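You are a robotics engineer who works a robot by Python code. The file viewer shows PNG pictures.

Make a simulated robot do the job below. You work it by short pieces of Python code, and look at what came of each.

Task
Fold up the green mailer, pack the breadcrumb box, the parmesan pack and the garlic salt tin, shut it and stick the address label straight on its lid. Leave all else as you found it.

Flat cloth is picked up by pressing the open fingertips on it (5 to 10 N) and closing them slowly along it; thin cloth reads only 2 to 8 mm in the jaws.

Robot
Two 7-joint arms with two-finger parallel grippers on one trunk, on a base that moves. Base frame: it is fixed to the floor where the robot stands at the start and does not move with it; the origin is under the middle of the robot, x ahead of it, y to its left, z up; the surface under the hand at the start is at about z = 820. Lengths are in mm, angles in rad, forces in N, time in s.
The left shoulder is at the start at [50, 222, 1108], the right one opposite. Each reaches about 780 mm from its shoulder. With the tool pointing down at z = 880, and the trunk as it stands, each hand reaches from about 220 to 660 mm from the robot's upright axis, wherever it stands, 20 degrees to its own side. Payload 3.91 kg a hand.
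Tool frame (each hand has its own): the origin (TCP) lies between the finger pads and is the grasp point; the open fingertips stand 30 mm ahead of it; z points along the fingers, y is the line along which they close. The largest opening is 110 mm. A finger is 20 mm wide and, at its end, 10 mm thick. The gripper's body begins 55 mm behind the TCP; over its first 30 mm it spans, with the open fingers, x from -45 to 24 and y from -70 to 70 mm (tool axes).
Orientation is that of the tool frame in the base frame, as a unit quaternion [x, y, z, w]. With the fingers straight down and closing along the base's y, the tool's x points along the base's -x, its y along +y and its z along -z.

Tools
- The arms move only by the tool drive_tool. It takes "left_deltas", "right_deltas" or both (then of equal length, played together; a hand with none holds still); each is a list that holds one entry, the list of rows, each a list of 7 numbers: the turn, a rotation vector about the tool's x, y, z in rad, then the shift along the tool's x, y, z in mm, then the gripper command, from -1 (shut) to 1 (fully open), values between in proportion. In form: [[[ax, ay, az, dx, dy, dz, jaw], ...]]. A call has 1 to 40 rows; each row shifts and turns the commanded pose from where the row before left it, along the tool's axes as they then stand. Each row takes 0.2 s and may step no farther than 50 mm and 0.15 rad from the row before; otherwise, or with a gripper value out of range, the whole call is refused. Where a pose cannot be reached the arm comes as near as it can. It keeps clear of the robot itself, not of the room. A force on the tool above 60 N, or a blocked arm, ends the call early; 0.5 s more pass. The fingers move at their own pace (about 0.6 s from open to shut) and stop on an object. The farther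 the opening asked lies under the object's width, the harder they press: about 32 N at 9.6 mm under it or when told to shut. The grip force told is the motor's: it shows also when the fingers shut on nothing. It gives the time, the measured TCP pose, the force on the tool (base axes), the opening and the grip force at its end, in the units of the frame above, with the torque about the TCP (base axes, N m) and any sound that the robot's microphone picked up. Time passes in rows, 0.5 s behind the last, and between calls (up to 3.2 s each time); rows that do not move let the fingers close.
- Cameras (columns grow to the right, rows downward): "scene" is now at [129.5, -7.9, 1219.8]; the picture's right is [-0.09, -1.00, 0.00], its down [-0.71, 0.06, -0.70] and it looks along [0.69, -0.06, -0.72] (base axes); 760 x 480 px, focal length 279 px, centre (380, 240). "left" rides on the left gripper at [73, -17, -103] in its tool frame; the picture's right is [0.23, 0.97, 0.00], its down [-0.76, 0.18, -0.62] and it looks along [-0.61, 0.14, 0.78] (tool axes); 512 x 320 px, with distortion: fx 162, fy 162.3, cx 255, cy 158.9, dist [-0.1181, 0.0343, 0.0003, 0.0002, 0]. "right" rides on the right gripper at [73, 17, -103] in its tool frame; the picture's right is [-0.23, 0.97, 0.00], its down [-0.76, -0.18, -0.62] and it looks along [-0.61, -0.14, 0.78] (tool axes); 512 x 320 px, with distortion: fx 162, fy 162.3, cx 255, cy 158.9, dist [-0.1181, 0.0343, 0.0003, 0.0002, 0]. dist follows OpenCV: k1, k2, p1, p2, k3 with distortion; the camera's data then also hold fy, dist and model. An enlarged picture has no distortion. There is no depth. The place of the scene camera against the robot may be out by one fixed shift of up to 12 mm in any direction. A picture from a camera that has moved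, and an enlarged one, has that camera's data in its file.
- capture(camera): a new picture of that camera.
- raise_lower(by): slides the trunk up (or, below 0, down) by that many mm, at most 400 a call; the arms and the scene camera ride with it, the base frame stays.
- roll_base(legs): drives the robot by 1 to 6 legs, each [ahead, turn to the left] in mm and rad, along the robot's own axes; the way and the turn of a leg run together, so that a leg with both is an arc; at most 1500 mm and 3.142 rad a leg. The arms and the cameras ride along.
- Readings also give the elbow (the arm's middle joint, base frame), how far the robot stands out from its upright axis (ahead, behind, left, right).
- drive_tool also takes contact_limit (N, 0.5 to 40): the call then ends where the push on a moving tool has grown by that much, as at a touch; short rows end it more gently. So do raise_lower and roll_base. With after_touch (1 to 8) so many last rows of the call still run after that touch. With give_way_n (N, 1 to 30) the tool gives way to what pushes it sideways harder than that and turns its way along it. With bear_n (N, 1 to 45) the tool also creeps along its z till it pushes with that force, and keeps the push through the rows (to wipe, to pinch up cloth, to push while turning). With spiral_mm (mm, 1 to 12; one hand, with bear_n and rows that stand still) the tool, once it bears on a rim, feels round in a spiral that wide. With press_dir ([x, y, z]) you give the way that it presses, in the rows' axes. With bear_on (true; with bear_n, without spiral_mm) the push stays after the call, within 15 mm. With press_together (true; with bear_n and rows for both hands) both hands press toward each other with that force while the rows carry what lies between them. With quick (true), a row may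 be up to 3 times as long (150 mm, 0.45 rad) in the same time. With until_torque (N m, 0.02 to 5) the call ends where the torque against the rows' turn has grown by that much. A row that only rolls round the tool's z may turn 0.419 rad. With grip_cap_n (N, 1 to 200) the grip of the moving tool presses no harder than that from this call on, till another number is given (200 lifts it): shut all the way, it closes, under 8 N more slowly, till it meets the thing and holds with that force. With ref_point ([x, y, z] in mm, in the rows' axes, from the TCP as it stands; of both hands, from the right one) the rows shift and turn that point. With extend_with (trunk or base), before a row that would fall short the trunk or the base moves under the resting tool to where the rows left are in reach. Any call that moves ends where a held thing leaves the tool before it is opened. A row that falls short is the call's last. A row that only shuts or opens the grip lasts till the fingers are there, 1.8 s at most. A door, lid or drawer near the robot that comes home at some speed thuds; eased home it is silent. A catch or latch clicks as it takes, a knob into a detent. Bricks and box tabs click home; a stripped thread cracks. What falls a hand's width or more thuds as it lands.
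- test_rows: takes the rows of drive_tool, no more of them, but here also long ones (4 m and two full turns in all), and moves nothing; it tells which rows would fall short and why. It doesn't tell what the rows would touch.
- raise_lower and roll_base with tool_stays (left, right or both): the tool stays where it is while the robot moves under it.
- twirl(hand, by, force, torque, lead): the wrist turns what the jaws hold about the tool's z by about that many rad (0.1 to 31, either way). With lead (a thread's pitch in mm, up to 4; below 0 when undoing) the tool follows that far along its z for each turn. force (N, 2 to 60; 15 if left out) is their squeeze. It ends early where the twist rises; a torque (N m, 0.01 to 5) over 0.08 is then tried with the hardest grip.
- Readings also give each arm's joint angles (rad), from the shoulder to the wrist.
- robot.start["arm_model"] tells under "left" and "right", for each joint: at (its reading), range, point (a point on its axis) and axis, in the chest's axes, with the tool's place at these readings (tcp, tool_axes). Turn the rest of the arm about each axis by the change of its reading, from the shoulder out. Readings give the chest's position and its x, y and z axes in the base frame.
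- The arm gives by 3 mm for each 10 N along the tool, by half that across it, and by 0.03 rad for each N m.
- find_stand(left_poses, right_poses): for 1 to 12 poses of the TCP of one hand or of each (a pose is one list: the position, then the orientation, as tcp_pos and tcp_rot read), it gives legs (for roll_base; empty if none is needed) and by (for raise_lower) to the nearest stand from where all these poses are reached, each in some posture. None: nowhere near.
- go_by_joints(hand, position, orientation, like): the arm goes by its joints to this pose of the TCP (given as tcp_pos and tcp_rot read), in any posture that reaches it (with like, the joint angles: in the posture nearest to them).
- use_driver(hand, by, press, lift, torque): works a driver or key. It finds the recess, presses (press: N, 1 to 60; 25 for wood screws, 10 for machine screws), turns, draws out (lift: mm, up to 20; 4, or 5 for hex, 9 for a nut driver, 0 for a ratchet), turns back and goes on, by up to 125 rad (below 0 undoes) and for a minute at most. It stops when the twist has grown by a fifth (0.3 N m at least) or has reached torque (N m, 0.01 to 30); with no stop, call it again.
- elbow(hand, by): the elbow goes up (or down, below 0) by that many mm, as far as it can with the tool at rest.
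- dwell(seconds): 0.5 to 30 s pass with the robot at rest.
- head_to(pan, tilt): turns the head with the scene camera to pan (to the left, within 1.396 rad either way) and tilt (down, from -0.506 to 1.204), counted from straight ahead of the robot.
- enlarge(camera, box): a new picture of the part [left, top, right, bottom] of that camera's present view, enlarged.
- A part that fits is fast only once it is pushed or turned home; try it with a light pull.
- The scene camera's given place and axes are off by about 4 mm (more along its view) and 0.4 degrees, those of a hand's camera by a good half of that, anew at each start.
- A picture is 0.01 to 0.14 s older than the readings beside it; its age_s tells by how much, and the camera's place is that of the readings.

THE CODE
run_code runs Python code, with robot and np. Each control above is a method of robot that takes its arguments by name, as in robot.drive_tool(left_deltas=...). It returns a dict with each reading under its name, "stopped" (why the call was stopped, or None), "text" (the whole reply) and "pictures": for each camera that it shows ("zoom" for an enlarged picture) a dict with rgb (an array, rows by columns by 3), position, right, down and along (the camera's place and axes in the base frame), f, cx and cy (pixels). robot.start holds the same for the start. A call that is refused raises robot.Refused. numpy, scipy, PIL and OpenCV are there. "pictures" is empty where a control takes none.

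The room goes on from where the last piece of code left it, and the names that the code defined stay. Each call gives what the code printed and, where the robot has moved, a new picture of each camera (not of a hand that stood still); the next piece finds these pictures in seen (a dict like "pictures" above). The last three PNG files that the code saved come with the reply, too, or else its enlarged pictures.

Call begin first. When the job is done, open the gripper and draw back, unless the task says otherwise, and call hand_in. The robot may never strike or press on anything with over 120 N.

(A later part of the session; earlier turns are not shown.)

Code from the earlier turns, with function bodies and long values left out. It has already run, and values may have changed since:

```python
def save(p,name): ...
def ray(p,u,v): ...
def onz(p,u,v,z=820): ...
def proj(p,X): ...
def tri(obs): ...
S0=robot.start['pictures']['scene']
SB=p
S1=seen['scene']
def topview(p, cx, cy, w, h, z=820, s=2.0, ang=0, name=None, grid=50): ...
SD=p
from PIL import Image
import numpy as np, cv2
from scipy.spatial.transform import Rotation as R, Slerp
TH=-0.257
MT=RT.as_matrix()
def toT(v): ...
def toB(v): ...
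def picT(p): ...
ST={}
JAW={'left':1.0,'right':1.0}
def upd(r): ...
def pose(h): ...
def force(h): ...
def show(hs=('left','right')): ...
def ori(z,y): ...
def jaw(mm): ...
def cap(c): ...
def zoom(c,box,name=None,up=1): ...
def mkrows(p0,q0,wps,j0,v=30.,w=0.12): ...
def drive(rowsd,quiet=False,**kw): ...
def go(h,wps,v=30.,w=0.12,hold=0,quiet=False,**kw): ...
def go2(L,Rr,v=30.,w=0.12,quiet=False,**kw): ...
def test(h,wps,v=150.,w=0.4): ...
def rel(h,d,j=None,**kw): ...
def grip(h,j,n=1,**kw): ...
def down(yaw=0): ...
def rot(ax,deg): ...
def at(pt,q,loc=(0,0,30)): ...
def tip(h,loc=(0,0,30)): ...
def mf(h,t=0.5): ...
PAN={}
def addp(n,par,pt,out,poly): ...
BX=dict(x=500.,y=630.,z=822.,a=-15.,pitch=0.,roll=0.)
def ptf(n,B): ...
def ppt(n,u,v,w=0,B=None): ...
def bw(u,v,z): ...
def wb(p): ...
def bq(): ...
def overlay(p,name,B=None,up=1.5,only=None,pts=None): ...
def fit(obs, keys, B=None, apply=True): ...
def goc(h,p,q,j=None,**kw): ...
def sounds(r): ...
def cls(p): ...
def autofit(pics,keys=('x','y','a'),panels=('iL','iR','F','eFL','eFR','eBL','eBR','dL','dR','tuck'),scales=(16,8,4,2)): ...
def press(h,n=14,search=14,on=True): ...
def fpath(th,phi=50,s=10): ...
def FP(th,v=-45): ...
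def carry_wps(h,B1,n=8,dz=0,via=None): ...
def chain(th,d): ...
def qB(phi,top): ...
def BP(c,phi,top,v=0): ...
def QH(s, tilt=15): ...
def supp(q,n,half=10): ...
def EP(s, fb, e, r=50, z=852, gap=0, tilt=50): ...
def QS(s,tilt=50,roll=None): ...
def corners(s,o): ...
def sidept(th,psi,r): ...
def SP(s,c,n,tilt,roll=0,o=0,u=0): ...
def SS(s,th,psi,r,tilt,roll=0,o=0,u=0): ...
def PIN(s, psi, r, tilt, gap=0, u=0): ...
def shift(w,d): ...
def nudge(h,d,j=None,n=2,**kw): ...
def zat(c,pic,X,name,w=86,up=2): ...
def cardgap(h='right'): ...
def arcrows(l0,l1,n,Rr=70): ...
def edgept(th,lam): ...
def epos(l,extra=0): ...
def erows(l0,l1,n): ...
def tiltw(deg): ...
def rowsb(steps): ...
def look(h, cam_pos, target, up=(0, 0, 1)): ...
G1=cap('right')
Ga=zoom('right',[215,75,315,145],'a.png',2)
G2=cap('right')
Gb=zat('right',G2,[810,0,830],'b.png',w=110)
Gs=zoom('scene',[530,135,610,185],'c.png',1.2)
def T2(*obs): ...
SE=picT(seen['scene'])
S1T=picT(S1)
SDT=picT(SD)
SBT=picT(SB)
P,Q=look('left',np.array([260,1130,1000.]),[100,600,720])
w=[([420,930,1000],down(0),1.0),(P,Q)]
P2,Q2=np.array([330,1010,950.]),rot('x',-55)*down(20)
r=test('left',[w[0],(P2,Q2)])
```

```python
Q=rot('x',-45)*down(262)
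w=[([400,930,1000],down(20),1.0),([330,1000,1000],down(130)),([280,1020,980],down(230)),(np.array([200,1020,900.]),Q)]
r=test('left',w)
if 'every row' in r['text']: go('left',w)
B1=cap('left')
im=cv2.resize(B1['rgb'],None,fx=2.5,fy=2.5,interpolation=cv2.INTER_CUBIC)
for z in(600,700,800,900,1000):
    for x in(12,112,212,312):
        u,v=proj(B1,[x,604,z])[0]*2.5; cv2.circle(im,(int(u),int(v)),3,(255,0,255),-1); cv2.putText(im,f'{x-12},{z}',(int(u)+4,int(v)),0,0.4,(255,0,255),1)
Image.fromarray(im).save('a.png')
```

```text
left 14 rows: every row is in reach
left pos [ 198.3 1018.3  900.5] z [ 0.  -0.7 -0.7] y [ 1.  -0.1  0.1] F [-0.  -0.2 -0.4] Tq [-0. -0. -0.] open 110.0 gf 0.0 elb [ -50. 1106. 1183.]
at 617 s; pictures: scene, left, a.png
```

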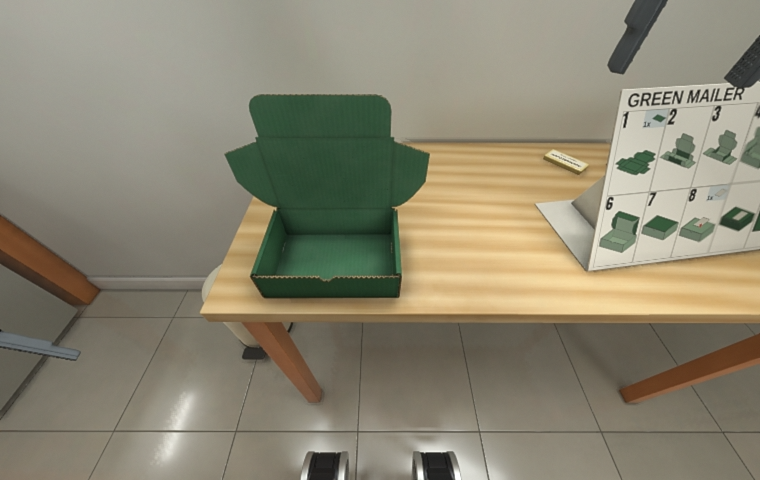

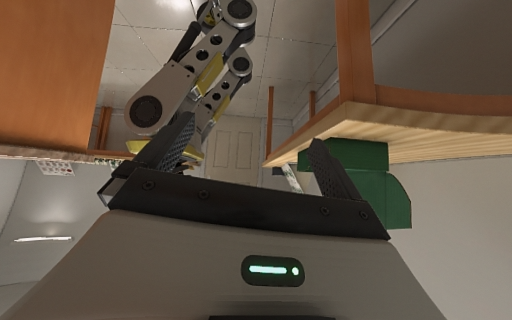

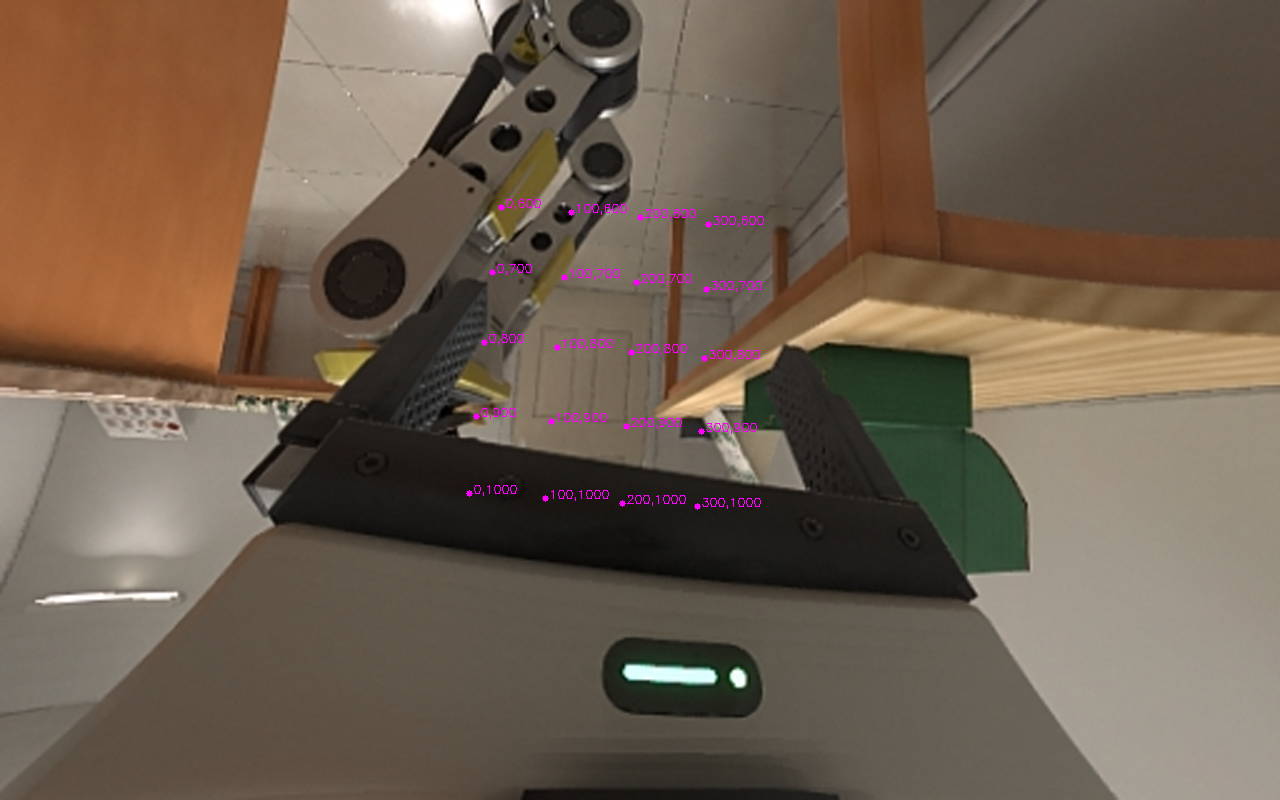

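```python
lib6 = r'''
AM=robot.start['arm_model']
def fk(h,q,cp,cR):
    m=AM[h]; Rm=np.eye(3); t=np.zeros(3); pts=[]; axs=[]
    for i in range(7):
        p=np.array(m['point'][i]); a=np.array(m['axis'][i]); a=a/np.linalg.norm(a)
        pts.append(Rm@p+t); axs.append(Rm@a)
        d=q[i]-m['at'][i]; K=np.array([[0,-a[2],a[1]],[a[2],0,-a[0]],[-a[1],a[0],0]]); E=np.eye(3)+np.sin(d)*K+(1-np.cos(d))*K@K
        t=t+Rm@(p-E@p); Rm=Rm@E
    P=np.array(pts+[Rm@np.array(m['tcp'])+t])@cR.T+cp
    return P,cR@Rm@np.array(m['tool_axes']).T,np.array(axs)@cR.T
def chest():
    return toT(ST['chest position']),MT.T@np.array(ST['chest axes']).T
def chest_at(x,y,hd,z): return np.array([x,y,z],float),rot('z',hd).as_matrix()
def ik(h,p,Q,q0,cp,cR,it=60):
    q=np.array(q0,float); rg=np.array(AM[h]['range']); Qm=Q.as_matrix()
    for k in range(it):
        P,M,A=fk(h,q,cp,cR)
        e=np.r_[(p-P[7])/300,R.from_matrix(Qm@M.T).as_rotvec()]
        if np.linalg.norm(e)<2e-3: return q
        J=np.vstack([np.cross(A,P[7]-P[:7]).T/300,A.T])
        dq=J.T@np.linalg.solve(J@J.T+0.003*np.eye(6),e); dq*=min(1,0.4/np.abs(dq).max())
        q=np.clip(q+dq,rg[:,0]+0.05,rg[:,1]-0.05)
    return None
def grid(o,a,b,na,nb): return np.array([o+a*i+b*j for i in np.linspace(0,1,na) for j in np.linspace(0,1,nb)])
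from scipy.spatial import cKDTree
c0=np.array([438,222,820.]); ct=np.array([583,247,1089.])-c0; cw=np.array([57,-422,0.]); cf=np.array([626,252,820.])-c0
CARDP=np.vstack([grid(c0,ct,cw,32,44),grid(c0,cf,cw,14,30),grid(c0+cf+cw*0.15,ct*0.85-cf,cw*0.7,26,30)])
def boxpts():
    L=[]
    for n,P in PAN.items():
        q,t=ptf(n,BX); po=P['poly']; c=po.mean(0)
        for f in(1,0.75,0.5,0.25):
            X=np.vstack([po,po[:1]]); X=np.vstack([np.linspace(X[i],X[i+1],max(2,int(np.linalg.norm(X[i+1]-X[i])/10))) for i in range(len(po))])
            L.append(q.apply(c+(X-c)*f)+t)
    return np.vstack(L)
def gripsph(h,p,M,o):
    S=[]
    for sy in(-1,1):
        for z in range(22,-56,-13): S.append((0,sy*(o/2+6),z,12))
    for y in(-44,-22,0,22,44):
        for z in(-75,-92): S.append((0,y,z,29))
    S+=[(-28,0,-72,25),(-28,0,-92,25),(0,0,-125,40),(0,0,-155,42),(0,0,-190,50),(84,17 if h=='right' else -17,-116,28),(55,0,-135,20)]
    S=np.array(S,float); return S[:,:3]@M.T+p,S[:,3]
def armsph(P):
    A=np.linspace(P[1],P[3],9); B=np.linspace(P[3],P[5],9)
    return np.vstack([A,B]),np.r_[75,70,62,58,58,58,58,60,62,62,55,48,45,42,42,42,45,50]
TC=cKDTree(CARDP)
def gaps(h,P,M,o,TB=None):
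    X1,r1=armsph(P); X2,r2=gripsph(h,P[7],M,o); X=np.vstack([X1,X2]); r=np.r_[r1,r2]
    g=dict(card=(TC.query(X)[0]-r).min(),wall=(908-X[:,0]-r).min())
    on=(X[:,0]+r>351)&(X[:,1]-r<908)&(r>13); g['table']=(X[on,2]-r[on]-820).min() if on.any() else 999
    if TB is not None: g['box']=(TB.query(X)[0]-r).min()
    return {k:int(v) for k,v in g.items()}
def gapnow(h):
    P,M,A=fk(h,ST[h+'_joint angles'],*chest()); return gaps(h,P,M,ST[h+'_opening'],cKDTree(boxpts()))
'''
open('/workdir/lib6.py','w').write(lib6); exec(lib6)
for h in('left','right'):
    P,M,A=fk(h,ST[h+'_joint angles'],*chest()); print(P[7]-pose(h)[0],P[3]-toT(ST[h+'_elbow']),gapnow(h))
TB=cKDTree(boxpts())
def lean(az,tilt,flip):
    # hand leans toward azimuth az; closing axis is across it; camera below (flip=0) or on top (1)
    return rot('z',az-180)*rot('y',-tilt)*down(180*flip)
rng=np.random.default_rng(0)
def sols(h,p,Q,ch,n=14):
    out=[]
    for i in range(n):
        q0=np.array([rng.uniform(0.3,2.4),rng.uniform(-0.2,1.3),rng.uniform(-2.4,-0.2),rng.uniform(0.6,1.6),rng.uniform(-2.2,0),rng.uniform(0.5,1.8),rng.uniform(-2.8,2.8)])
        q=ik(h,p,Q,q0,*ch)
        if q is not None:
            P,M,A=fk(h,q,*ch); out.append((q,P,gaps(h,P,M,80,TB)))
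    return out
import time; t0=time.time()
for st in[(180,340,-50,1144),(180,340,-50,1230),(180,400,-50,1200),(190,300,-40,1200)]:
    for name,p,Q in[('crumb45',at([780,-37,830],lean(124,45,0)),lean(124,45,0)),('crumb45top',at([780,-37,830],lean(124,45,1)),lean(124,45,1)),('crumb58top',at([780,-37,830],lean(124,58,1)),lean(124,58,1)),('parm0',at([785,107,823],lean(41,0,0)),lean(41,0,0)),('parm0f',at([785,107,823],lean(41,0,1)),lean(41,0,1)),('parmL',at([791,112,830],lean(131,40,1)),lean(131,40,1))]:
        S=sols('left',p,Q,chest_at(*st),8); S.sort(key=lambda s:-s[1][3][2])
        print(st,name,[(s[1][3].astype(int).tolist(),min(s[2].values()),min(s[2],key=s[2].get)[0]) for s in S[::max(1,len(S)//4)]])
print(time.time()-t0)
```

```text
[-0.5 -1.9 -0.2] [ 3.1 -3.1 -2. ] {'card': 693, 'wall': 637, 'table': 999, 'box': 209}
[ 0.8  0.7 -1.1] [ 0.2  0.3 -1.9] {'card': 241, 'wall': 478, 'table': 425, 'box': 238}
(180, 340, -50, 1144) crumb45 [([644, 305, 1173], 12, 'c'), ([662, 342, 1126], 12, 'c'), ([661, 364, 1074], 12, 'c'), ([634, 374, 1001], 12, 'c'), ([631, 373, 995], 12, 'c'), ([604, 365, 960], 12, 'c')]
(180, 340, -50, 1144) crumb45top [([663, 350, 1111], 32, 'c'), ([663, 351, 1107], 32, 'c'), ([662, 362, 1083], 32, 'c'), ([652, 372, 1039], 32, 'c')]
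(180, 340, -50, 1144) crumb58top [([659, 335, 1135], 14, 'c'), ([665, 363, 1097], 14, 'c')]
(180, 340, -50, 1144) parm0 [([665, 349, 1143], 42, 'w'), ([667, 358, 1122], 42, 'w'), ([653, 363, 1047], 42, 'w'), ([649, 362, 1040], 42, 'w'), ([648, 361, 1038], 43, 'w'), ([643, 358, 1028], 42, 'w')]
(180, 340, -50, 1144) parm0f [([652, 323, 1180], 65, 'w'), ([654, 327, 1176], 65, 'w'), ([664, 348, 1146], 65, 'w'), ([666, 356, 1128], 65, 'w'), ([667, 359, 1120], 65, 'w'), ([666, 361, 1110], 65, 'w'), ([662, 366, 1079], 65, 'w')]
(180, 340, -50, 1144) parmL [([677, 438, 1184], 45, 't'), ([679, 464, 1149], 45, 't'), ([679, 471, 1135], 45, 't'), ([678, 475, 1129], 45, 't'), ([678, 476, 1126], 45, 't'), ([662, 498, 1058], 43, 'b'), ([656, 501, 1041], 32, 'b')]
(180, 340, -50, 1230) crumb45 [([630, 283, 1192], 12, 'c'), ([630, 283, 1192], 12, 'c'), ([639, 302, 1175], 12, 'c'), ([543, 338, 1002], 3, 'c'), ([473, 279, 999], -41, 'c')]
(180, 340, -50, 1230) crumb45top [([643, 329, 1142], 29, 'c'), ([637, 346, 1110], 29, 'c'), ([624, 356, 1079], 31, 'c'), ([606, 359, 1052], 32, 'c')]
(180, 340, -50, 1230) crumb58top [([638, 355, 1106], 14, 'c'), ([591, 381, 1026], 14, 'c')]
(180, 340, -50, 1230) parm0 [([650, 324, 1177], 42, 'w'), ([650, 333, 1162], 43, 'w'), ([650, 336, 1156], 42, 'w'), ([647, 341, 1141], 42, 'w'), ([641, 345, 1121], 42, 'w')]
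(180, 340, -50, 1230) parm0f [([650, 325, 1176], 65, 'w'), ([651, 331, 1167], 64, 'c'), ([648, 341, 1141], 57, 'c'), ([633, 345, 1102], 42, 'c')]
(180, 340, -50, 1230) parmL [([676, 397, 1224], 45, 't'), ([674, 450, 1168], 45, 't'), ([665, 468, 1139], 45, 't'), ([650, 482, 1104], 45, 't')]
(180, 400, -50, 1200) crumb45 [([600, 306, 1155], 0, 'c'), ([600, 306, 1155], 0, 'c'), ([604, 310, 1151], 1, 'c'), ([611, 323, 1137], 5, 'c'), ([612, 326, 1133], 6, 'c'), ([578, 352, 1034], 12, 'c')]
(180, 400, -50, 1200) crumb45top [([600, 306, 1155], 0, 'c'), ([600, 306, 1155], 0, 'c'), ([613, 330, 1127], 8, 'c'), ([613, 331, 1127], 8, 'c'), ([613, 345, 1099], 16, 'c'), ([611, 348, 1089], 18, 'c'), ([604, 353, 1070], 23, 'c')]
(180, 400, -50, 1200) crumb58top [([607, 317, 1143], -1, 'c'), ([612, 325, 1136], 4, 'c'), ([620, 355, 1100], 14, 'c'), ([494, 340, 977], -20, 'c'), ([494, 340, 977], -20, 'c')]
(180, 400, -50, 1200) parm0 [([593, 305, 1128], 1, 'c'), ([595, 309, 1125], 3, 'c'), ([595, 311, 1120], 1, 'c'), ([595, 311, 1119], 2, 'c'), ([593, 311, 1115], 0, 'c'), ([593, 311, 1114], 0, 'c')]
(180, 400, -50, 1200) parm0f [([595, 310, 1125], 3, 'c'), ([596, 311, 1121], 3, 'c'), ([594, 311, 1117], 0, 'c'), ([593, 311, 1115], 0, 'c'), ([592, 310, 1115], 0, 'c'), ([594, 312, 1115], 0, 'c'), ([592, 311, 1113], -1, 'c')]
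(180, 400, -50, 1200) parmL [([665, 412, 1210], 45, 't'), ([673, 462, 1150], 45, 't'), ([669, 478, 1121], 45, 't'), ([619, 495, 1019], 12, 'b')]
(190, 300, -40, 1200) crumb45 [([629, 289, 1186], 12, 'c'), ([631, 293, 1183], 12, 'c'), ([642, 338, 1127], 12, 'c'), ([635, 355, 1088], 12, 'c'), ([633, 357, 1082], 12, 'c'), ([622, 362, 1059], 12, 'c'), ([601, 362, 1026], 12, 'c')]
(190, 300, -40, 1200) crumb45top [([629, 289, 1186], 24, 'c'), ([634, 300, 1176], 26, 'c'), ([612, 364, 1041], 32, 'c'), ([449, 247, 984], -37, 'c')]
(190, 300, -40, 1200) crumb58top [([570, 383, 984], 9, 'c')]
(190, 300, -40, 1200) parm0 [([637, 303, 1194], 42, 'w'), ([646, 326, 1169], 43, 'w'), ([646, 329, 1164], 42, 'w'), ([647, 338, 1148], 43, 'w'), ([644, 345, 1124], 42, 'w'), ([614, 339, 1058], 33, 'c')]
(190, 300, -40, 1200) parm0f [([646, 326, 1169], 60, 'c'), ([646, 327, 1168], 60, 'c'), ([646, 329, 1163], 59, 'c'), ([644, 345, 1125], 53, 'c'), ([643, 347, 1118], 52, 'c'), ([641, 348, 1110], 50, 'c'), ([632, 348, 1087], 44, 'c')]
(190, 300, -40, 1200) parmL [([667, 449, 1168], 45, 't'), ([647, 484, 1098], 45, 't'), ([637, 490, 1075], 45, 't'), ([620, 492, 1044], 30, 'b')]
2.558258056640625
at 617 s; pictures: none, as the robot has not moved
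```

```python
Q=rot('z',-35)*rot('x',-45)*down(262)
w=[(np.array([290,980,930.]),Q)]
r=test('left',w)
if 'every row' in r['text']: go('left',w)
B2=cap('left'); Image.fromarray(B2['rgb']).resize((1280,800),Image.LANCZOS).save('a.png')
for x in(170,200):
  for y in(270,310):
    for hd in(-50,-62):
        o=[]
        for tl in(30,38):
            Qc=lean(124,tl,1); S=sols('left',at([780,-37,828],Qc),Qc,chest_at(x,y,hd,1144),8); S=[s for s in S if s[1][3][2]>1040]
            o.append((tl,min([min(s[2].values()) for s in S]) if S else None))
        Qc=lean(41,0,1); S=sols('left',at([785,107,823],Qc),Qc,chest_at(x,y,hd,1144),8); S=[s for s in S if s[1][3][2]>1040]
        print(x,y,hd,o,min([min(s[2].values()) for s in S]) if S else None)
```

```text
left 2 rows: every row is in reach
left pos [290.  981.1 929.9] z [-0.4 -0.6 -0.7] y [ 0.8 -0.7  0.1] F [-0.4  0.2 -0.1] Tq [-0. -0. -0.] open 110.0 gf 0.0 elb [  92. 1124. 1137.]
170 270 -50 [(30, 35), (38, 39)] 63
170 270 -62 [(30, 29), (38, 38)] 52
170 310 -50 [(30, 33), (38, 35)] 65
170 310 -62 [(30, 40), (38, 39)] 65
200 270 -50 [(30, 45), (38, 39)] 65
200 270 -62 [(30, 33), (38, 39)] 53
200 310 -50 [(30, 47), (38, 39)] 65
200 310 -62 [(30, 46), (38, 39)] 65
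at 619 s; pictures: scene, left, a.png
```

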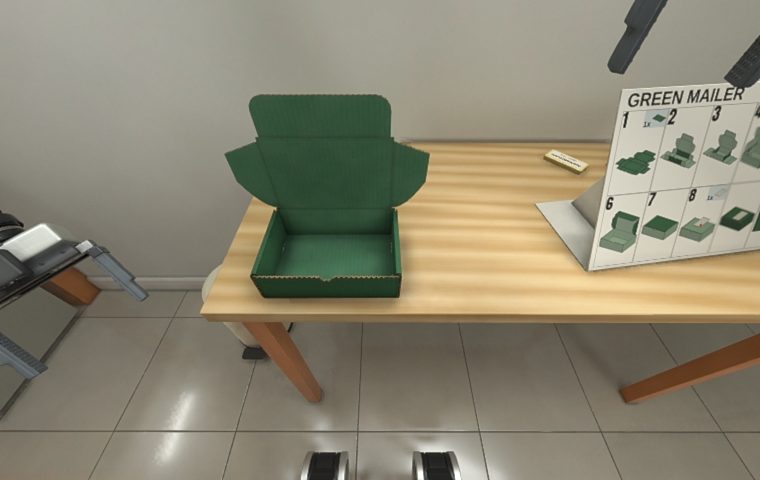

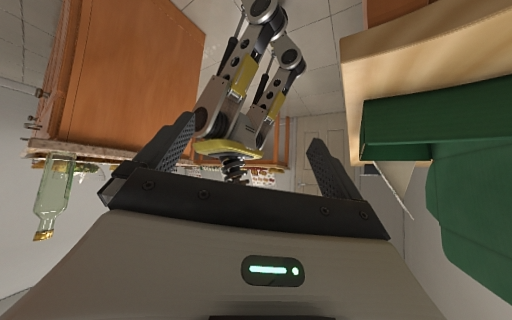

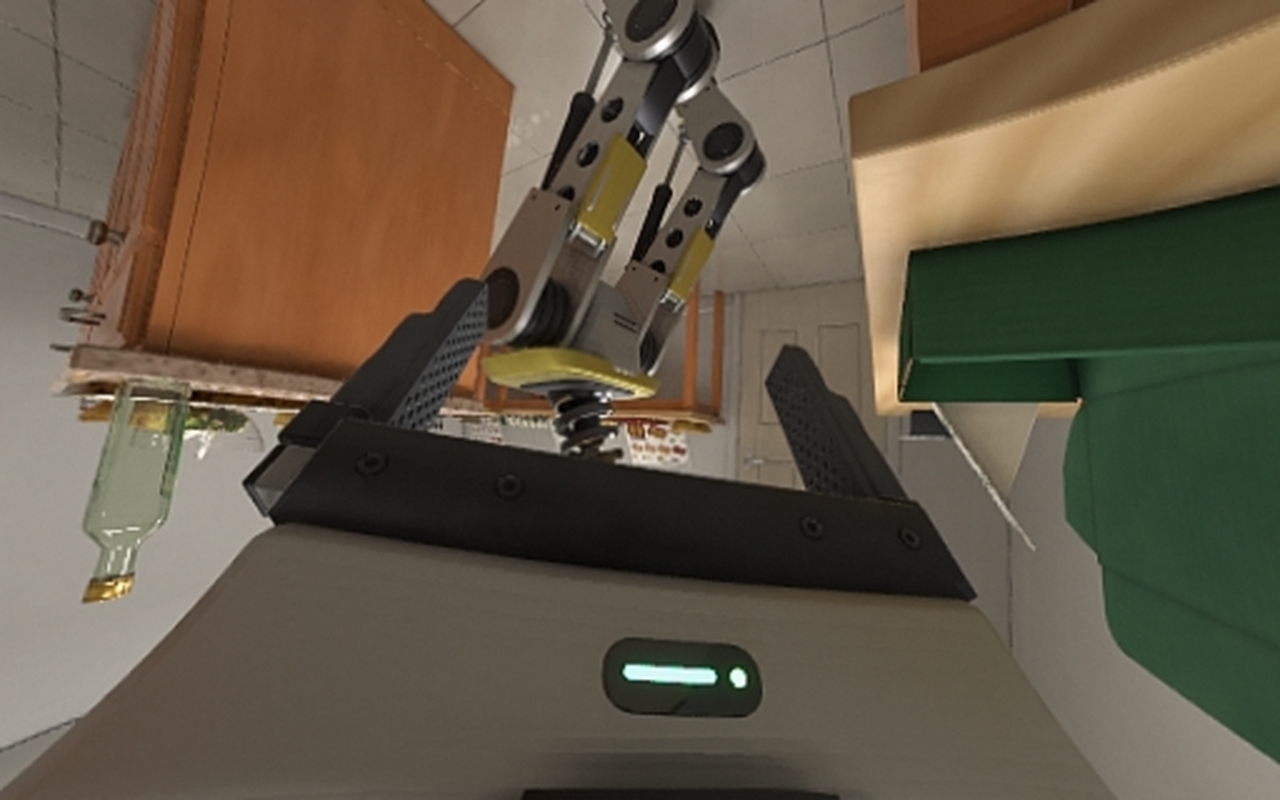

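```python
print('island floor',onz(B2,515/2.5,90/2.5,0),onz(B2,427/2.5,3/2.5,0))
print('hip',T2((B1,2.5,365,277),(B2,2.5,500,298)))
print('knee',T2((B1,2.5,598,20),(B2,2.5,651,14)))
print('knee R',T2((B1,2.5,602,160),(B2,2.5,724,141)))
print('hip plate front',T2((B1,2.5,511,388),(B2,2.5,660,380)))
print('thigh',T2((B1,2.5,470,189),(B2,2.5,557,197)))
Xc=onz(B2,515/2.5,90/2.5,0)
def onx(p,u,v,x):
    o,d=ray(p,u,v); return o+d*(x-o[0])/d[0]
for n,(u,v) in dict(top=(75,350),bot=(150,382),cap=(108,590),corner=(225,10)).items(): print(n,onx(B2,u/2.5,v/2.5,Xc[0]),onx(B2,u/2.5,v/2.5,Xc[0]-60))
print(ST['stands out'])
```

```text
island floor [-487.   479.6   -0. ] [-481.4  747.5    0. ]
hip (array([-65.5, 759.1, 775.9]), array([0.3, 0.3]))
knee (array([141.2, 761.1, 443.5]), array([0.8, 0.8]))
knee R (array([142.3, 512.4, 439.3]), array([0.7, 0.7]))
hip plate front (array([ 22.6, 476.1, 842.7]), array([1.5, 1.5]))
thigh (array([ 35.5, 774.5, 677.3]), array([5.7, 5.7]))
top [-487.  1070.8  883.8] [-547.  1069.7  879.1]
bot [-487.  1015.1  915.2] [-547.  1010.1  912.8]
cap [-487.  1008.7 1189.7] [-547.  1003.1 1206.8]
corner [-487.  1011.1  330. ] [-547.  1005.7  286. ]
[415.0, 293.0, 573.0, 504.0]
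at 619 s; pictures: none, as the robot has not moved
```

```python
lib7 = r'''
def base():
    x,y,th=ST['robot x, y, heading']; p=toT([x,y,0]); return p[0],p[1],np.degrees(th-TH)
def rf(x,y,z):
    bx,by,hd=base(); a=np.radians(hd); return np.array([bx+x*np.cos(a)-y*np.sin(a),by+x*np.sin(a)+y*np.cos(a),z])
def interp(h,wps,v=25,w=0.12):
    p,q=pose(h); out=[]; j=JAW[h]
    for wp in wps:
        p1=np.array(wp[0],float); q1=wp[1]; j=wp[2] if len(wp)>2 and wp[2] is not None else j
        rv=(q.inv()*q1).as_rotvec(); n=max(1,int(np.ceil(max(np.linalg.norm(p1-p)/v,np.linalg.norm(rv)/w))))
        out+=[(p+(p1-p)*i/n,q*R.from_rotvec(rv*i/n),j) for i in range(1,n+1)]; p,q=p1,q1
    return out
def precheck(h,W,box=True):
    TB=cKDTree(boxpts()); m=dict(card=999,wall=999,box=999,table=999)
    for p,q,j in W:
        X,r=gripsph(h,p,q.as_matrix(),(j+1)*55)
        m['card']=min(m['card'],(TC.query(X)[0]-r).min()); m['wall']=min(m['wall'],(908-X[:,0]-r).min())
        if box: m['box']=min(m['box'],(TB.query(X)[0]-r).min())
        on=(X[:,0]+r>351)&(X[:,1]-r<908)&(r>13)
        if on.any(): m['table']=min(m['table'],(X[on,2]-r[on]-820).min())
    return {k:int(v) for k,v in m.items()}
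def safe(h,wps,lim=15,chunk=3,v=25,w=0.12,box=True,**kw):
    if isinstance(wps,tuple): wps=[wps]
    W=interp(h,wps,v,w); m=precheck(h,W,box)
    if min(m.values())<lim: print('PRECHECK fails',m); return False
    p,q=pose(h); rows=mkrows(p,q,[x+(1,) for x in W],JAW[h])
    for i in range(0,len(rows),40):
        if i==0:
            t=robot.test_rows(**{h+'_deltas':[rows[:40]]})
            if 'every row' not in t['text']: print('TEST:',t['text']); return False
    worst=999
    for i in range(0,len(rows),chunk):
        r=drive({h:rows[i:i+chunk]},quiet=True,**kw); g=gapnow(h)
        if not box: g.pop('box')
        worst=min(worst,min(g.values()))
        if r['stopped'] or min(g.values())<lim: print('ABORT',i,g,r['stopped']); show(h); return False
    print(h,'ok; least gap',worst,'now',g,'tip',tip(h),'elb',toT(ST[h+'_elbow'])); return True
'''
open('/workdir/lib7.py','w').write(lib7); exec(lib7)
BX.update(x=453,y=693,a=0.3,F=89.5,B=88,lid=1)
ok=safe('left',[([330,960,1100],down(215),jaw(80)),(rf(350,200,1240),down(182))],chunk=8)
ok2=safe('right',[(rf(330,-230,1200),down(-20))],chunk=8)
print(ST['stands out'],base())
```

```text
left ok; least gap 186 now {'card': 554, 'wall': 436, 'table': 464, 'box': 197} tip [ 360.1  798.9 1209.6] elb [ 234.  1018.6 1293.7]
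right ok; least gap 258 now {'card': 268, 'wall': 513, 'table': 425, 'box': 258} tip [ 343.8  375.5 1169.8] elb [ 188.1  151.8 1288.9]
[451.0, 293.0, 478.0, 517.0] (np.float64(11.775080108275745), np.float64(604.341457694608), np.float64(0.0))
at 625 s; pictures: scene, right, left
```

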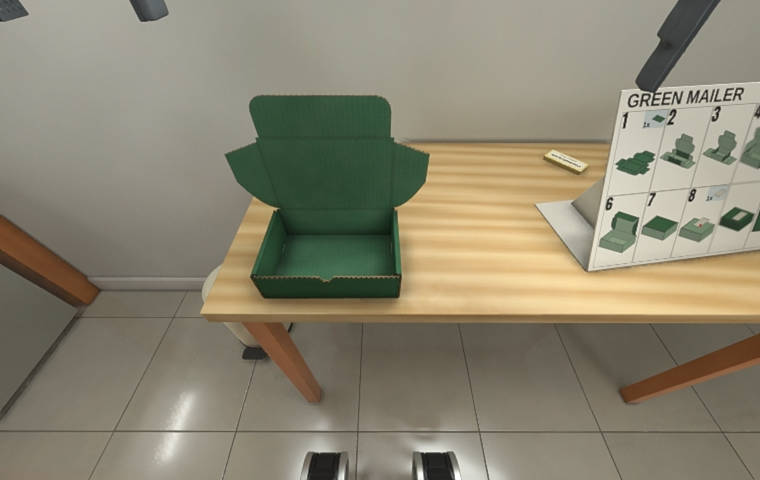

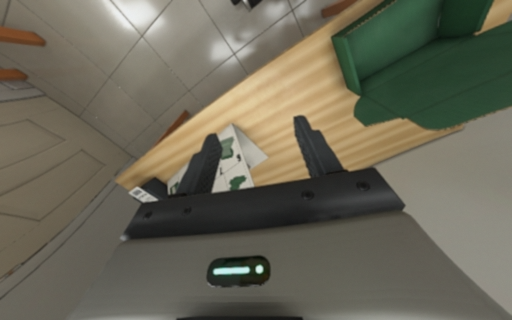

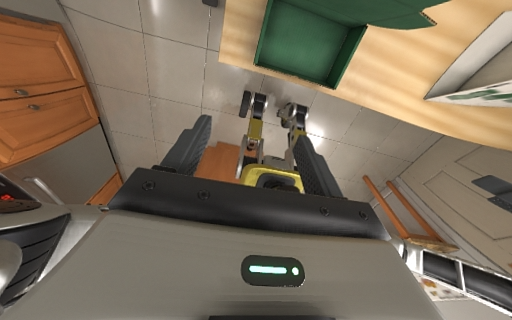

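```python
def goto(x,y,hd=None,back=False,**kw):
    bx,by,h0=base(); d=np.hypot(x-bx,y-by); az=np.degrees(np.arctan2(y-by,x-bx))
    if back: az+=180; d=-d
    wrap=lambda a:(a+180)%360-180
    legs=[]
    if abs(wrap(az-h0))>0.5: legs.append([0,float(np.radians(wrap(az-h0)))])
    legs.append([float(d),0])
    if hd is not None and abs(wrap(hd-az))>0.5: legs.append([0,float(np.radians(wrap(hd-az)))])
    r=upd(robot.roll_base(legs=legs,**kw)); sounds(r); print(np.round(legs,2).tolist(),'->',np.round(base(),1),r['stopped']); return r
def turn(hd,**kw):
    r=upd(robot.roll_base(legs=[[0,float(np.radians(hd-base()[2]))]],**kw)); sounds(r); print('->',np.round(base(),1),r['stopped']); return r
goto(190,312,contact_limit=10)
upd(robot.head_to(pan=0.5,tilt=0.85))
print(gapnow('left'),gapnow('right')); show()
```

```text
>> stops so far: 1
[[0.0, -1.02], [342.39, 0.0]] -> [164.1 358.1 -57.7] stopped in leg 2: the robot was blocked (the scanner: something stands in the base's way); the commanded pose is now the measured one
{'card': 121, 'wall': 210, 'table': 250, 'box': 152} {'card': 406, 'wall': 687, 'table': 999, 'box': 515}
left pos [ 514.7  166.7 1240.2] z [ 0.  0. -1.] y [-0.8 -0.6 -0. ] F [ 0.5  0.  -0.6] Tq [-0.   0.1  0. ] open 79.9 gf 0.2 elb [ 635.  391. 1296.]
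right pos [ 148.1  -46.6 1200.2] z [-0.  0. -1.] y [ 1.   0.2 -0. ] F [-0.5 -0.   0.5] Tq [-0.  0. -0.] open 70.0 gf 0.1 elb [-121.  -34. 1287.]
at 643 s; pictures: scene, right, left
```

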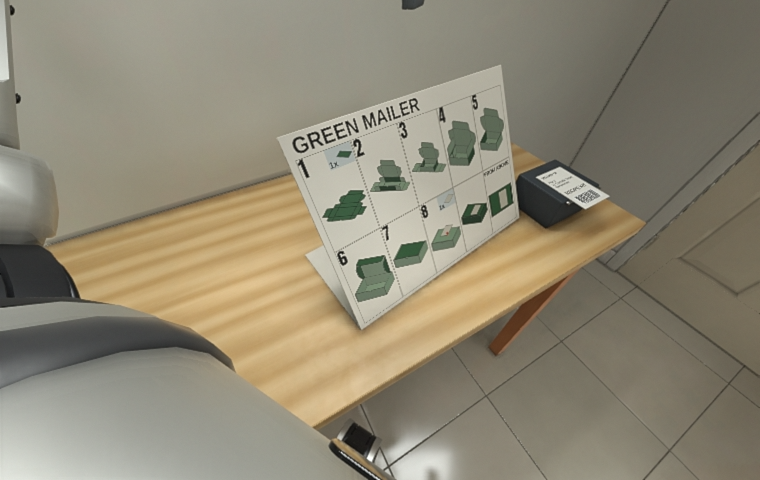

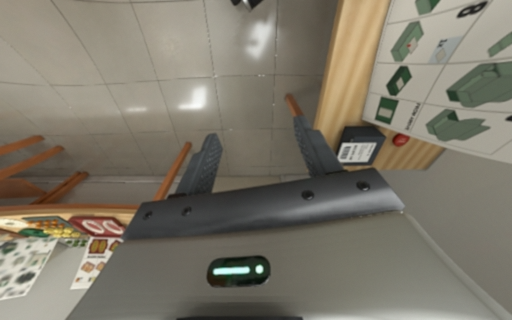

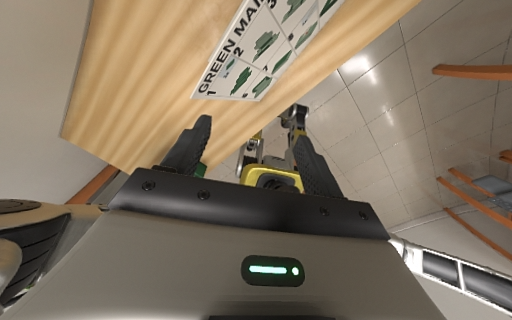

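```python
print(ST['text'])
TB=cKDTree(boxpts())
ch=chest()
for tgt in([780,-37,828],[772,-25,828]):
  for tl in(30,36,42):
    Qc=lean(124,tl,1); S=sols('left',at(tgt,Qc),Qc,ch,10); S.sort(key=lambda s:-s[1][3][2])
    print(tgt,tl,[(s[1][3].astype(int).tolist(),min(s[2].values())) for s in S[::max(1,len(S)//4)]])
Qc=lean(41,0,1); S=sols('left',at([785,107,823],Qc),Qc,ch,10); S.sort(key=lambda s:-s[1][3][2])
print([(s[1][3].astype(int).tolist(),min(s[2].values()),round(s[0][6],1)) for s in S[::max(1,len(S)//4)]])
```

```text
t: 643.5
left_tcp_pos: [540.2, 30.4, 1240.2]
left_tcp_rot: [0.815, -0.579, 0.003, -0.002]
left_wrist_force: [0.5, -0.1, -0.6]
left_wrist_torque: [0.01, 0.05, 0.0]
left_opening: 79.9
left_finger_force: 0.2
left_joint angles: [2.274, 0.766, -1.497, 1.714, -0.942, 2.021, 1.143]
left_elbow: [713.5, 216.9, 1295.7]
right_tcp_pos: [131.4, -82.7, 1200.2]
right_tcp_rot: [0.724, 0.69, 0.001, -0.001]
right_wrist_force: [-0.5, 0.1, 0.5]
right_wrist_torque: [-0.02, 0.03, -0.01]
right_opening: 70.0
right_finger_force: 0.1
right_joint angles: [2.428, 0.942, -1.752, 1.897, -0.918, 1.892, -1.768]
right_elbow: [-125.3, -2.3, 1287.0]
trunk travel left (down, up): [-388.0, 95.0]
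robot x, y, heading: [249.7, 304.6, -1.264]
stands out: [450.0, 293.0, 478.0, 517.0]
chest position: [251.3, 304.2, 1145.8]
chest axes: [[0.3024, -0.9532, 0.0], [0.9532, 0.3024, 0.0], [0.0, 0.0, 1.0]]
head pan, tilt: [0.501, 0.852]
stops so far: 1
[780, -37, 828] 30 [([633, 280, 1176], 35), ([652, 316, 1120], 33), ([653, 324, 1096], 34), ([651, 328, 1080], 36), ([647, 330, 1064], 38)]
[780, -37, 828] 36 [([640, 292, 1177], 35), ([658, 327, 1127], 41), ([659, 334, 1112], 41), ([656, 345, 1079], 41), ([642, 350, 1031], 41)]
[780, -37, 828] 42 [([645, 302, 1174], 34), ([660, 357, 1078], 34), ([655, 363, 1057], 35), ([613, 360, 974], 33), ([583, 346, 945], 14)]
[772, -25, 828] 30 [([639, 292, 1183], 38), ([639, 292, 1183], 38), ([639, 292, 1183], 38), ([655, 318, 1147], 41), ([658, 337, 1102], 41)]
[772, -25, 828] 36 [([645, 303, 1182], 35), ([661, 336, 1137], 35), ([662, 355, 1090], 35), ([660, 359, 1077], 35), ([635, 363, 1008], 35)]
[772, -25, 828] 42 [([650, 312, 1178], 28), ([660, 333, 1155], 28), ([663, 371, 1077], 28), ([658, 377, 1055], 28), ([652, 380, 1035], 28)]
[([665, 346, 1151], 65, np.float64(-1.2)), ([667, 362, 1109], 65, np.float64(-1.2)), ([658, 365, 1062], 65, np.float64(-1.2)), ([657, 366, 1059], 65, np.float64(-1.2))]
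at 643 s; pictures: none, as the robot has not moved
```

```python
Qc=lean(124,34,1)
ok=safe('left',[([640,290,1220],down(124),jaw(84)),([720,260,1100],lean(124,15,1)),([750,150,980],Qc)],lim=18,chunk=3)
if ok:
    C1=cap('left'); Image.fromarray(C1['rgb']).resize((1280,800),Image.LANCZOS).save('a.png')
    ok=safe('left',[(at([775,-20,885],Qc),Qc)],lim=18,chunk=2)
    C2=cap('left'); Image.fromarray(C2['rgb']).resize((1280,800),Image.LANCZOS).save('b.png')
```

```text
>> stops so far: 1
  >> stops so far: 1
  >> stops so far: 1
  >> stops so far: 1
  >> stops so far: 1
  >> stops so far: 1
  >> stops so far: 1
left ok; least gap 54 now {'card': 65, 'wall': 100, 'table': 178, 'box': 78} tip [760.6 133.9 953.4] elb [ 664.   523.4 1176.1]
  >> stops so far: 1
  >> stops so far: 1
  >> stops so far: 1
  >> stops so far: 1
left ok; least gap 52 now {'card': 53, 'wall': 83, 'table': 109, 'box': 142} tip [776.2 -16.9 884.4] elb [ 663.1  351.3 1167.4]
at 654 s; pictures: scene, left, a.png, b.png
```

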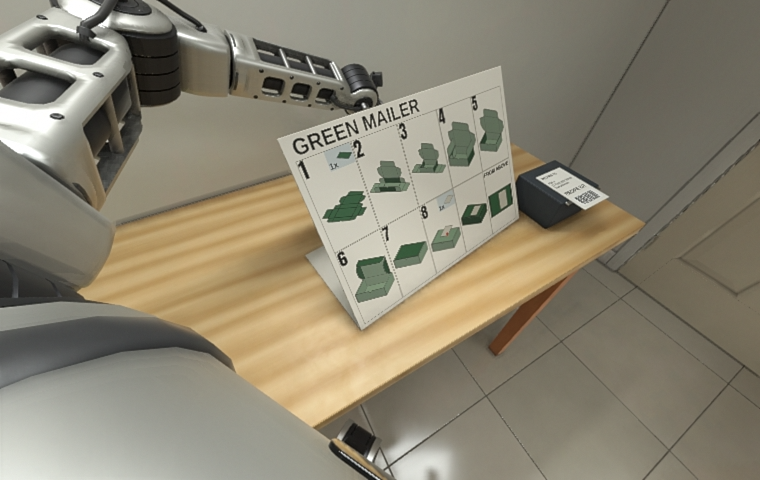

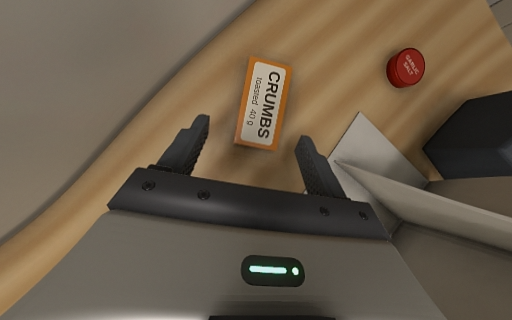

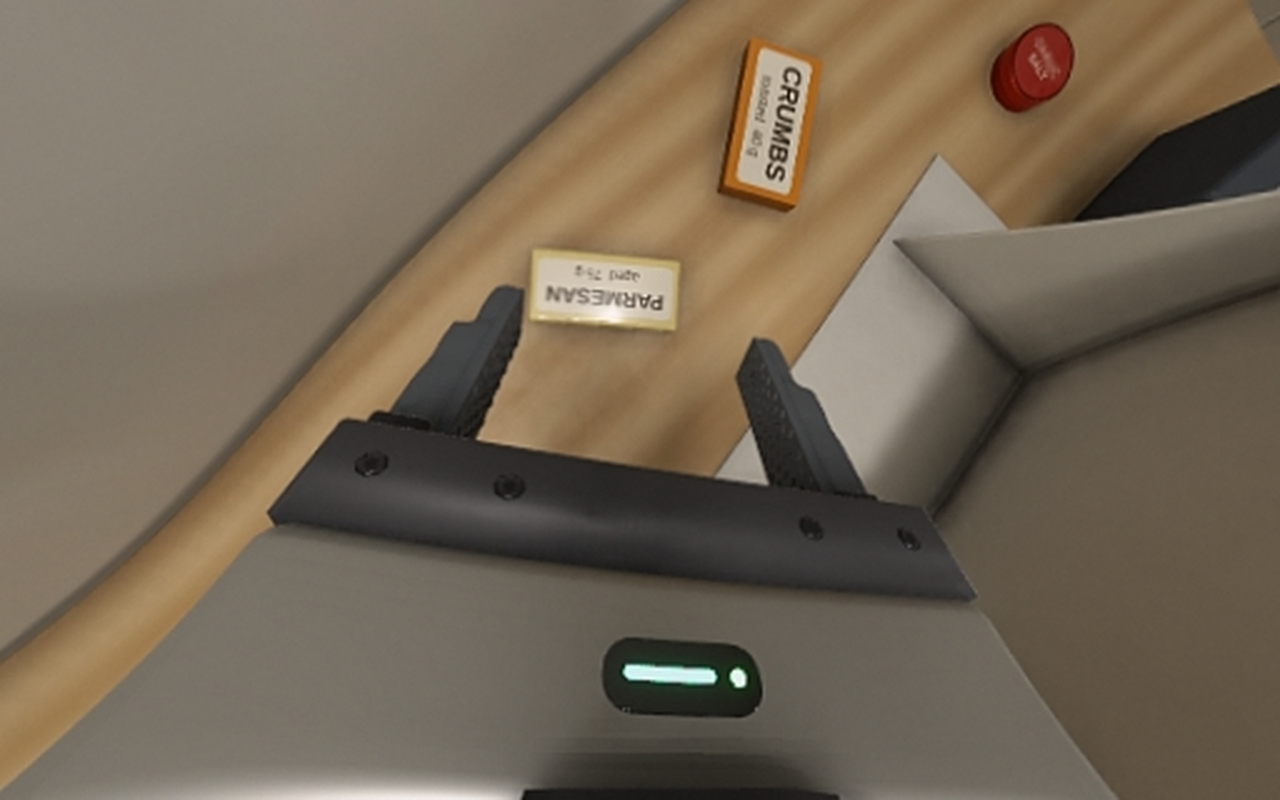

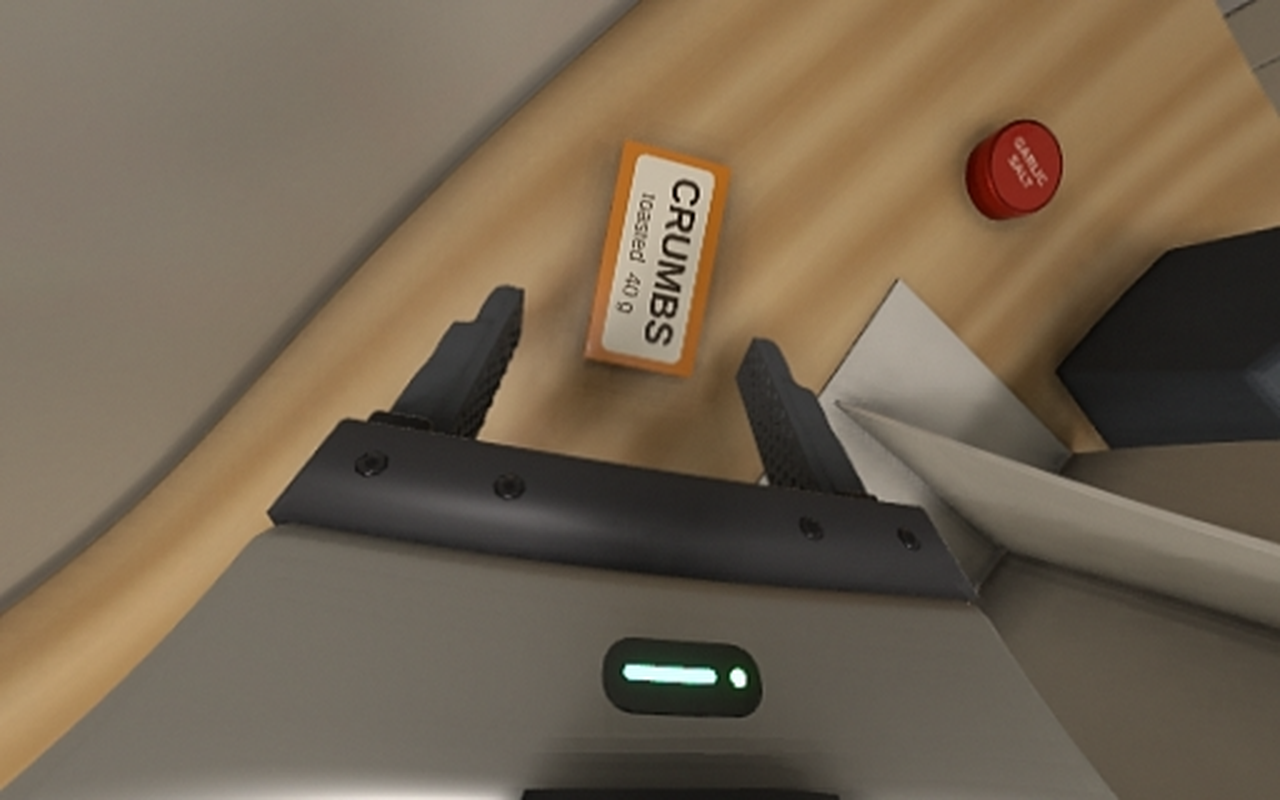

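```python
def sounds(r):
    for l in r['text'].split('\n'):
        k=l.split(':')[0]
        if not (k.startswith(('left_','right_','trunk travel','robot x','stands out','chest','head pan','left joints allow','right joints allow','stopped in','stops so far')) or k=='t'): print('  >>',l)
cs=[]
for a,b in[((753,39),(625,141)),((824,58),(730,167)),((797,201),(691,377)),((721,180),(585,357))]:
    X,res=T2((C1,2.5,*a),(C2,2.5,*b)); cs.append(X); print(X,res)
cs=np.array(cs); print(cs.mean(0),np.linalg.norm(cs[0]-cs[1]),np.linalg.norm(cs[1]-cs[2]))
print('bottom',onz(C1,718/2.5,193/2.5),onz(C1,793/2.5,212/2.5))
zt=cs[:,2].mean(); c2=np.array([onz(C2,u/2.5,v/2.5,zt) for u,v in[(625,141),(730,167),(691,377),(585,357)]]); d=c2[0]+c2[1]-c2[2]-c2[3]
print(c2.mean(0),np.degrees(np.arctan2(d[1],d[0])))
print('tin top',T2((C1,2.5,1044,62),(C2,2.5,1027,165)))
print('tin',[onz(C2,u/2.5,v/2.5,842) for u,v in[(1027,165),(992,172),(1062,158),(1028,121),(1022,210)]],onz(C2,967/2.5,180/2.5))
pc=np.array([onz(C1,u/2.5,v/2.5,837) for u,v in[(531,248),(683,259),(676,331),(527,320)]]); print('parm',pc,pc.mean(0))
print('gusset',T2((C1,2.5,894,240),(C2,2.5,835,401)),'foot',T2((C1,2.5,937,154),(C2,2.5,899,279)))
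```

```text
[844.9 -85.8 836. ] [0.6 0.6]
[ 800.7 -114.4  841. ] [0.2 0.2]
[741.5 -26.2 840.9] [1.2 1.2]
[786.5   3.6 836.6] [2.4 2.4]
[793.4 -55.7 838.6] 52.87150618501507 106.21917750268635
bottom [785.   3. 820.] [736.9 -31.8 820. ]
[792.3 -56.1 838.6] -55.56742454562102
tin top (array([ 680.6, -268.3,  834.6]), array([0.3, 0.3]))
tin [array([ 684.2, -258.6,  842. ]), array([ 697.1, -237.2,  842. ]), array([ 671.3, -279.6,  842. ]), array([ 702.7, -274.4,  842. ]), array([ 667. , -239.5,  842. ])] [ 696. -246.  820.]
parm [[842.  128.5 837. ]
 [768.9  61.6 837. ]
 [738.3  98.7 837. ]
 [811.7 162.9 837. ]] [790.2 113.  837. ]
gusset (array([665.7, -80.3, 825.3]), array([0.4, 0.4])) foot (array([ 687.5, -161.2,  823.7]), array([0.8, 0.8]))
at 654 s; pictures: none, as the robot has not moved
```

```python
Qc=lean(124.4,34,1); tg=np.array([792.5,-56,0])+14*np.array([np.cos(np.radians(124.4)),np.sin(np.radians(124.4)),0])
ok=safe('left',[(at([tg[0],tg[1],852],Qc),Qc,jaw(80))],lim=15,chunk=2)
if ok:
    goc('left',at([tg[0],tg[1],850],Qc),Qc)
    r=go('left',(at([tg[0],tg[1],828.5],Qc),Qc),v=5,contact_limit=4); print(tip('left'),gapnow('left'))
    zoom('left',[160,50,360,175],'a.png',2)
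    grip('left',-1.0,grip_cap_n=12); grip('left',-1.0,n=2)
    GZ=tip('left')[2]
    if 45<ST['left_opening']<60:
        rel('left',[0,0,40],v=10); zoom('left',[160,50,360,175],'b.png',2)
```

```text
left ok; least gap 39 now {'card': 39, 'wall': 76, 'table': 75, 'box': 142} tip [784.  -46.9 852.5] elb [ 651.5  313.3 1147. ]
left pos [774.5 -30.8 875.2] z [ 0.3 -0.5 -0.8] y [-0.8 -0.6 -0. ] F [-0.2 -0.1 -0.1] Tq [-0.  0.  0.] open 80.0 gf 0.0 elb [ 654.  314. 1144.]
left pos [773.9 -29.9 850.5] z [ 0.3 -0.5 -0.8] y [-0.8 -0.6  0. ] F [ 0.8 -0.9 -0.7] Tq [0. 0. 0.] open 80.0 gf 0.0 elb [ 648.  311. 1134.]
[783.5 -43.8 825.7] {'card': 31, 'wall': 76, 'table': 50, 'box': 140}
left pos [773.8 -29.9 850.3] z [ 0.3 -0.5 -0.8] y [-0.8 -0.6  0. ] F [-0.1  0.1 -0.7] Tq [-0. -0. -0.] open 55.2 gf 9.5 elb [ 648.  311. 1134.]
left pos [773.8 -29.9 850.3] z [ 0.3 -0.5 -0.8] y [-0.8 -0.6  0. ] F [-0.2 -0.5 -0.1] Tq [ 0.  0. -0.] open 55.1 gf 9.8 elb [ 648.  311. 1134.]
left pos [772.2 -29.3 892.8] z [ 0.3 -0.5 -0.8] y [-0.8 -0.6  0. ] F [-0.3  0.7 -1.1] Tq [ 0. -0.  0.] open 55.1 gf 9.5 elb [ 656.  321. 1154.]
at 663 s; pictures: scene, left, a.png, b.png
```

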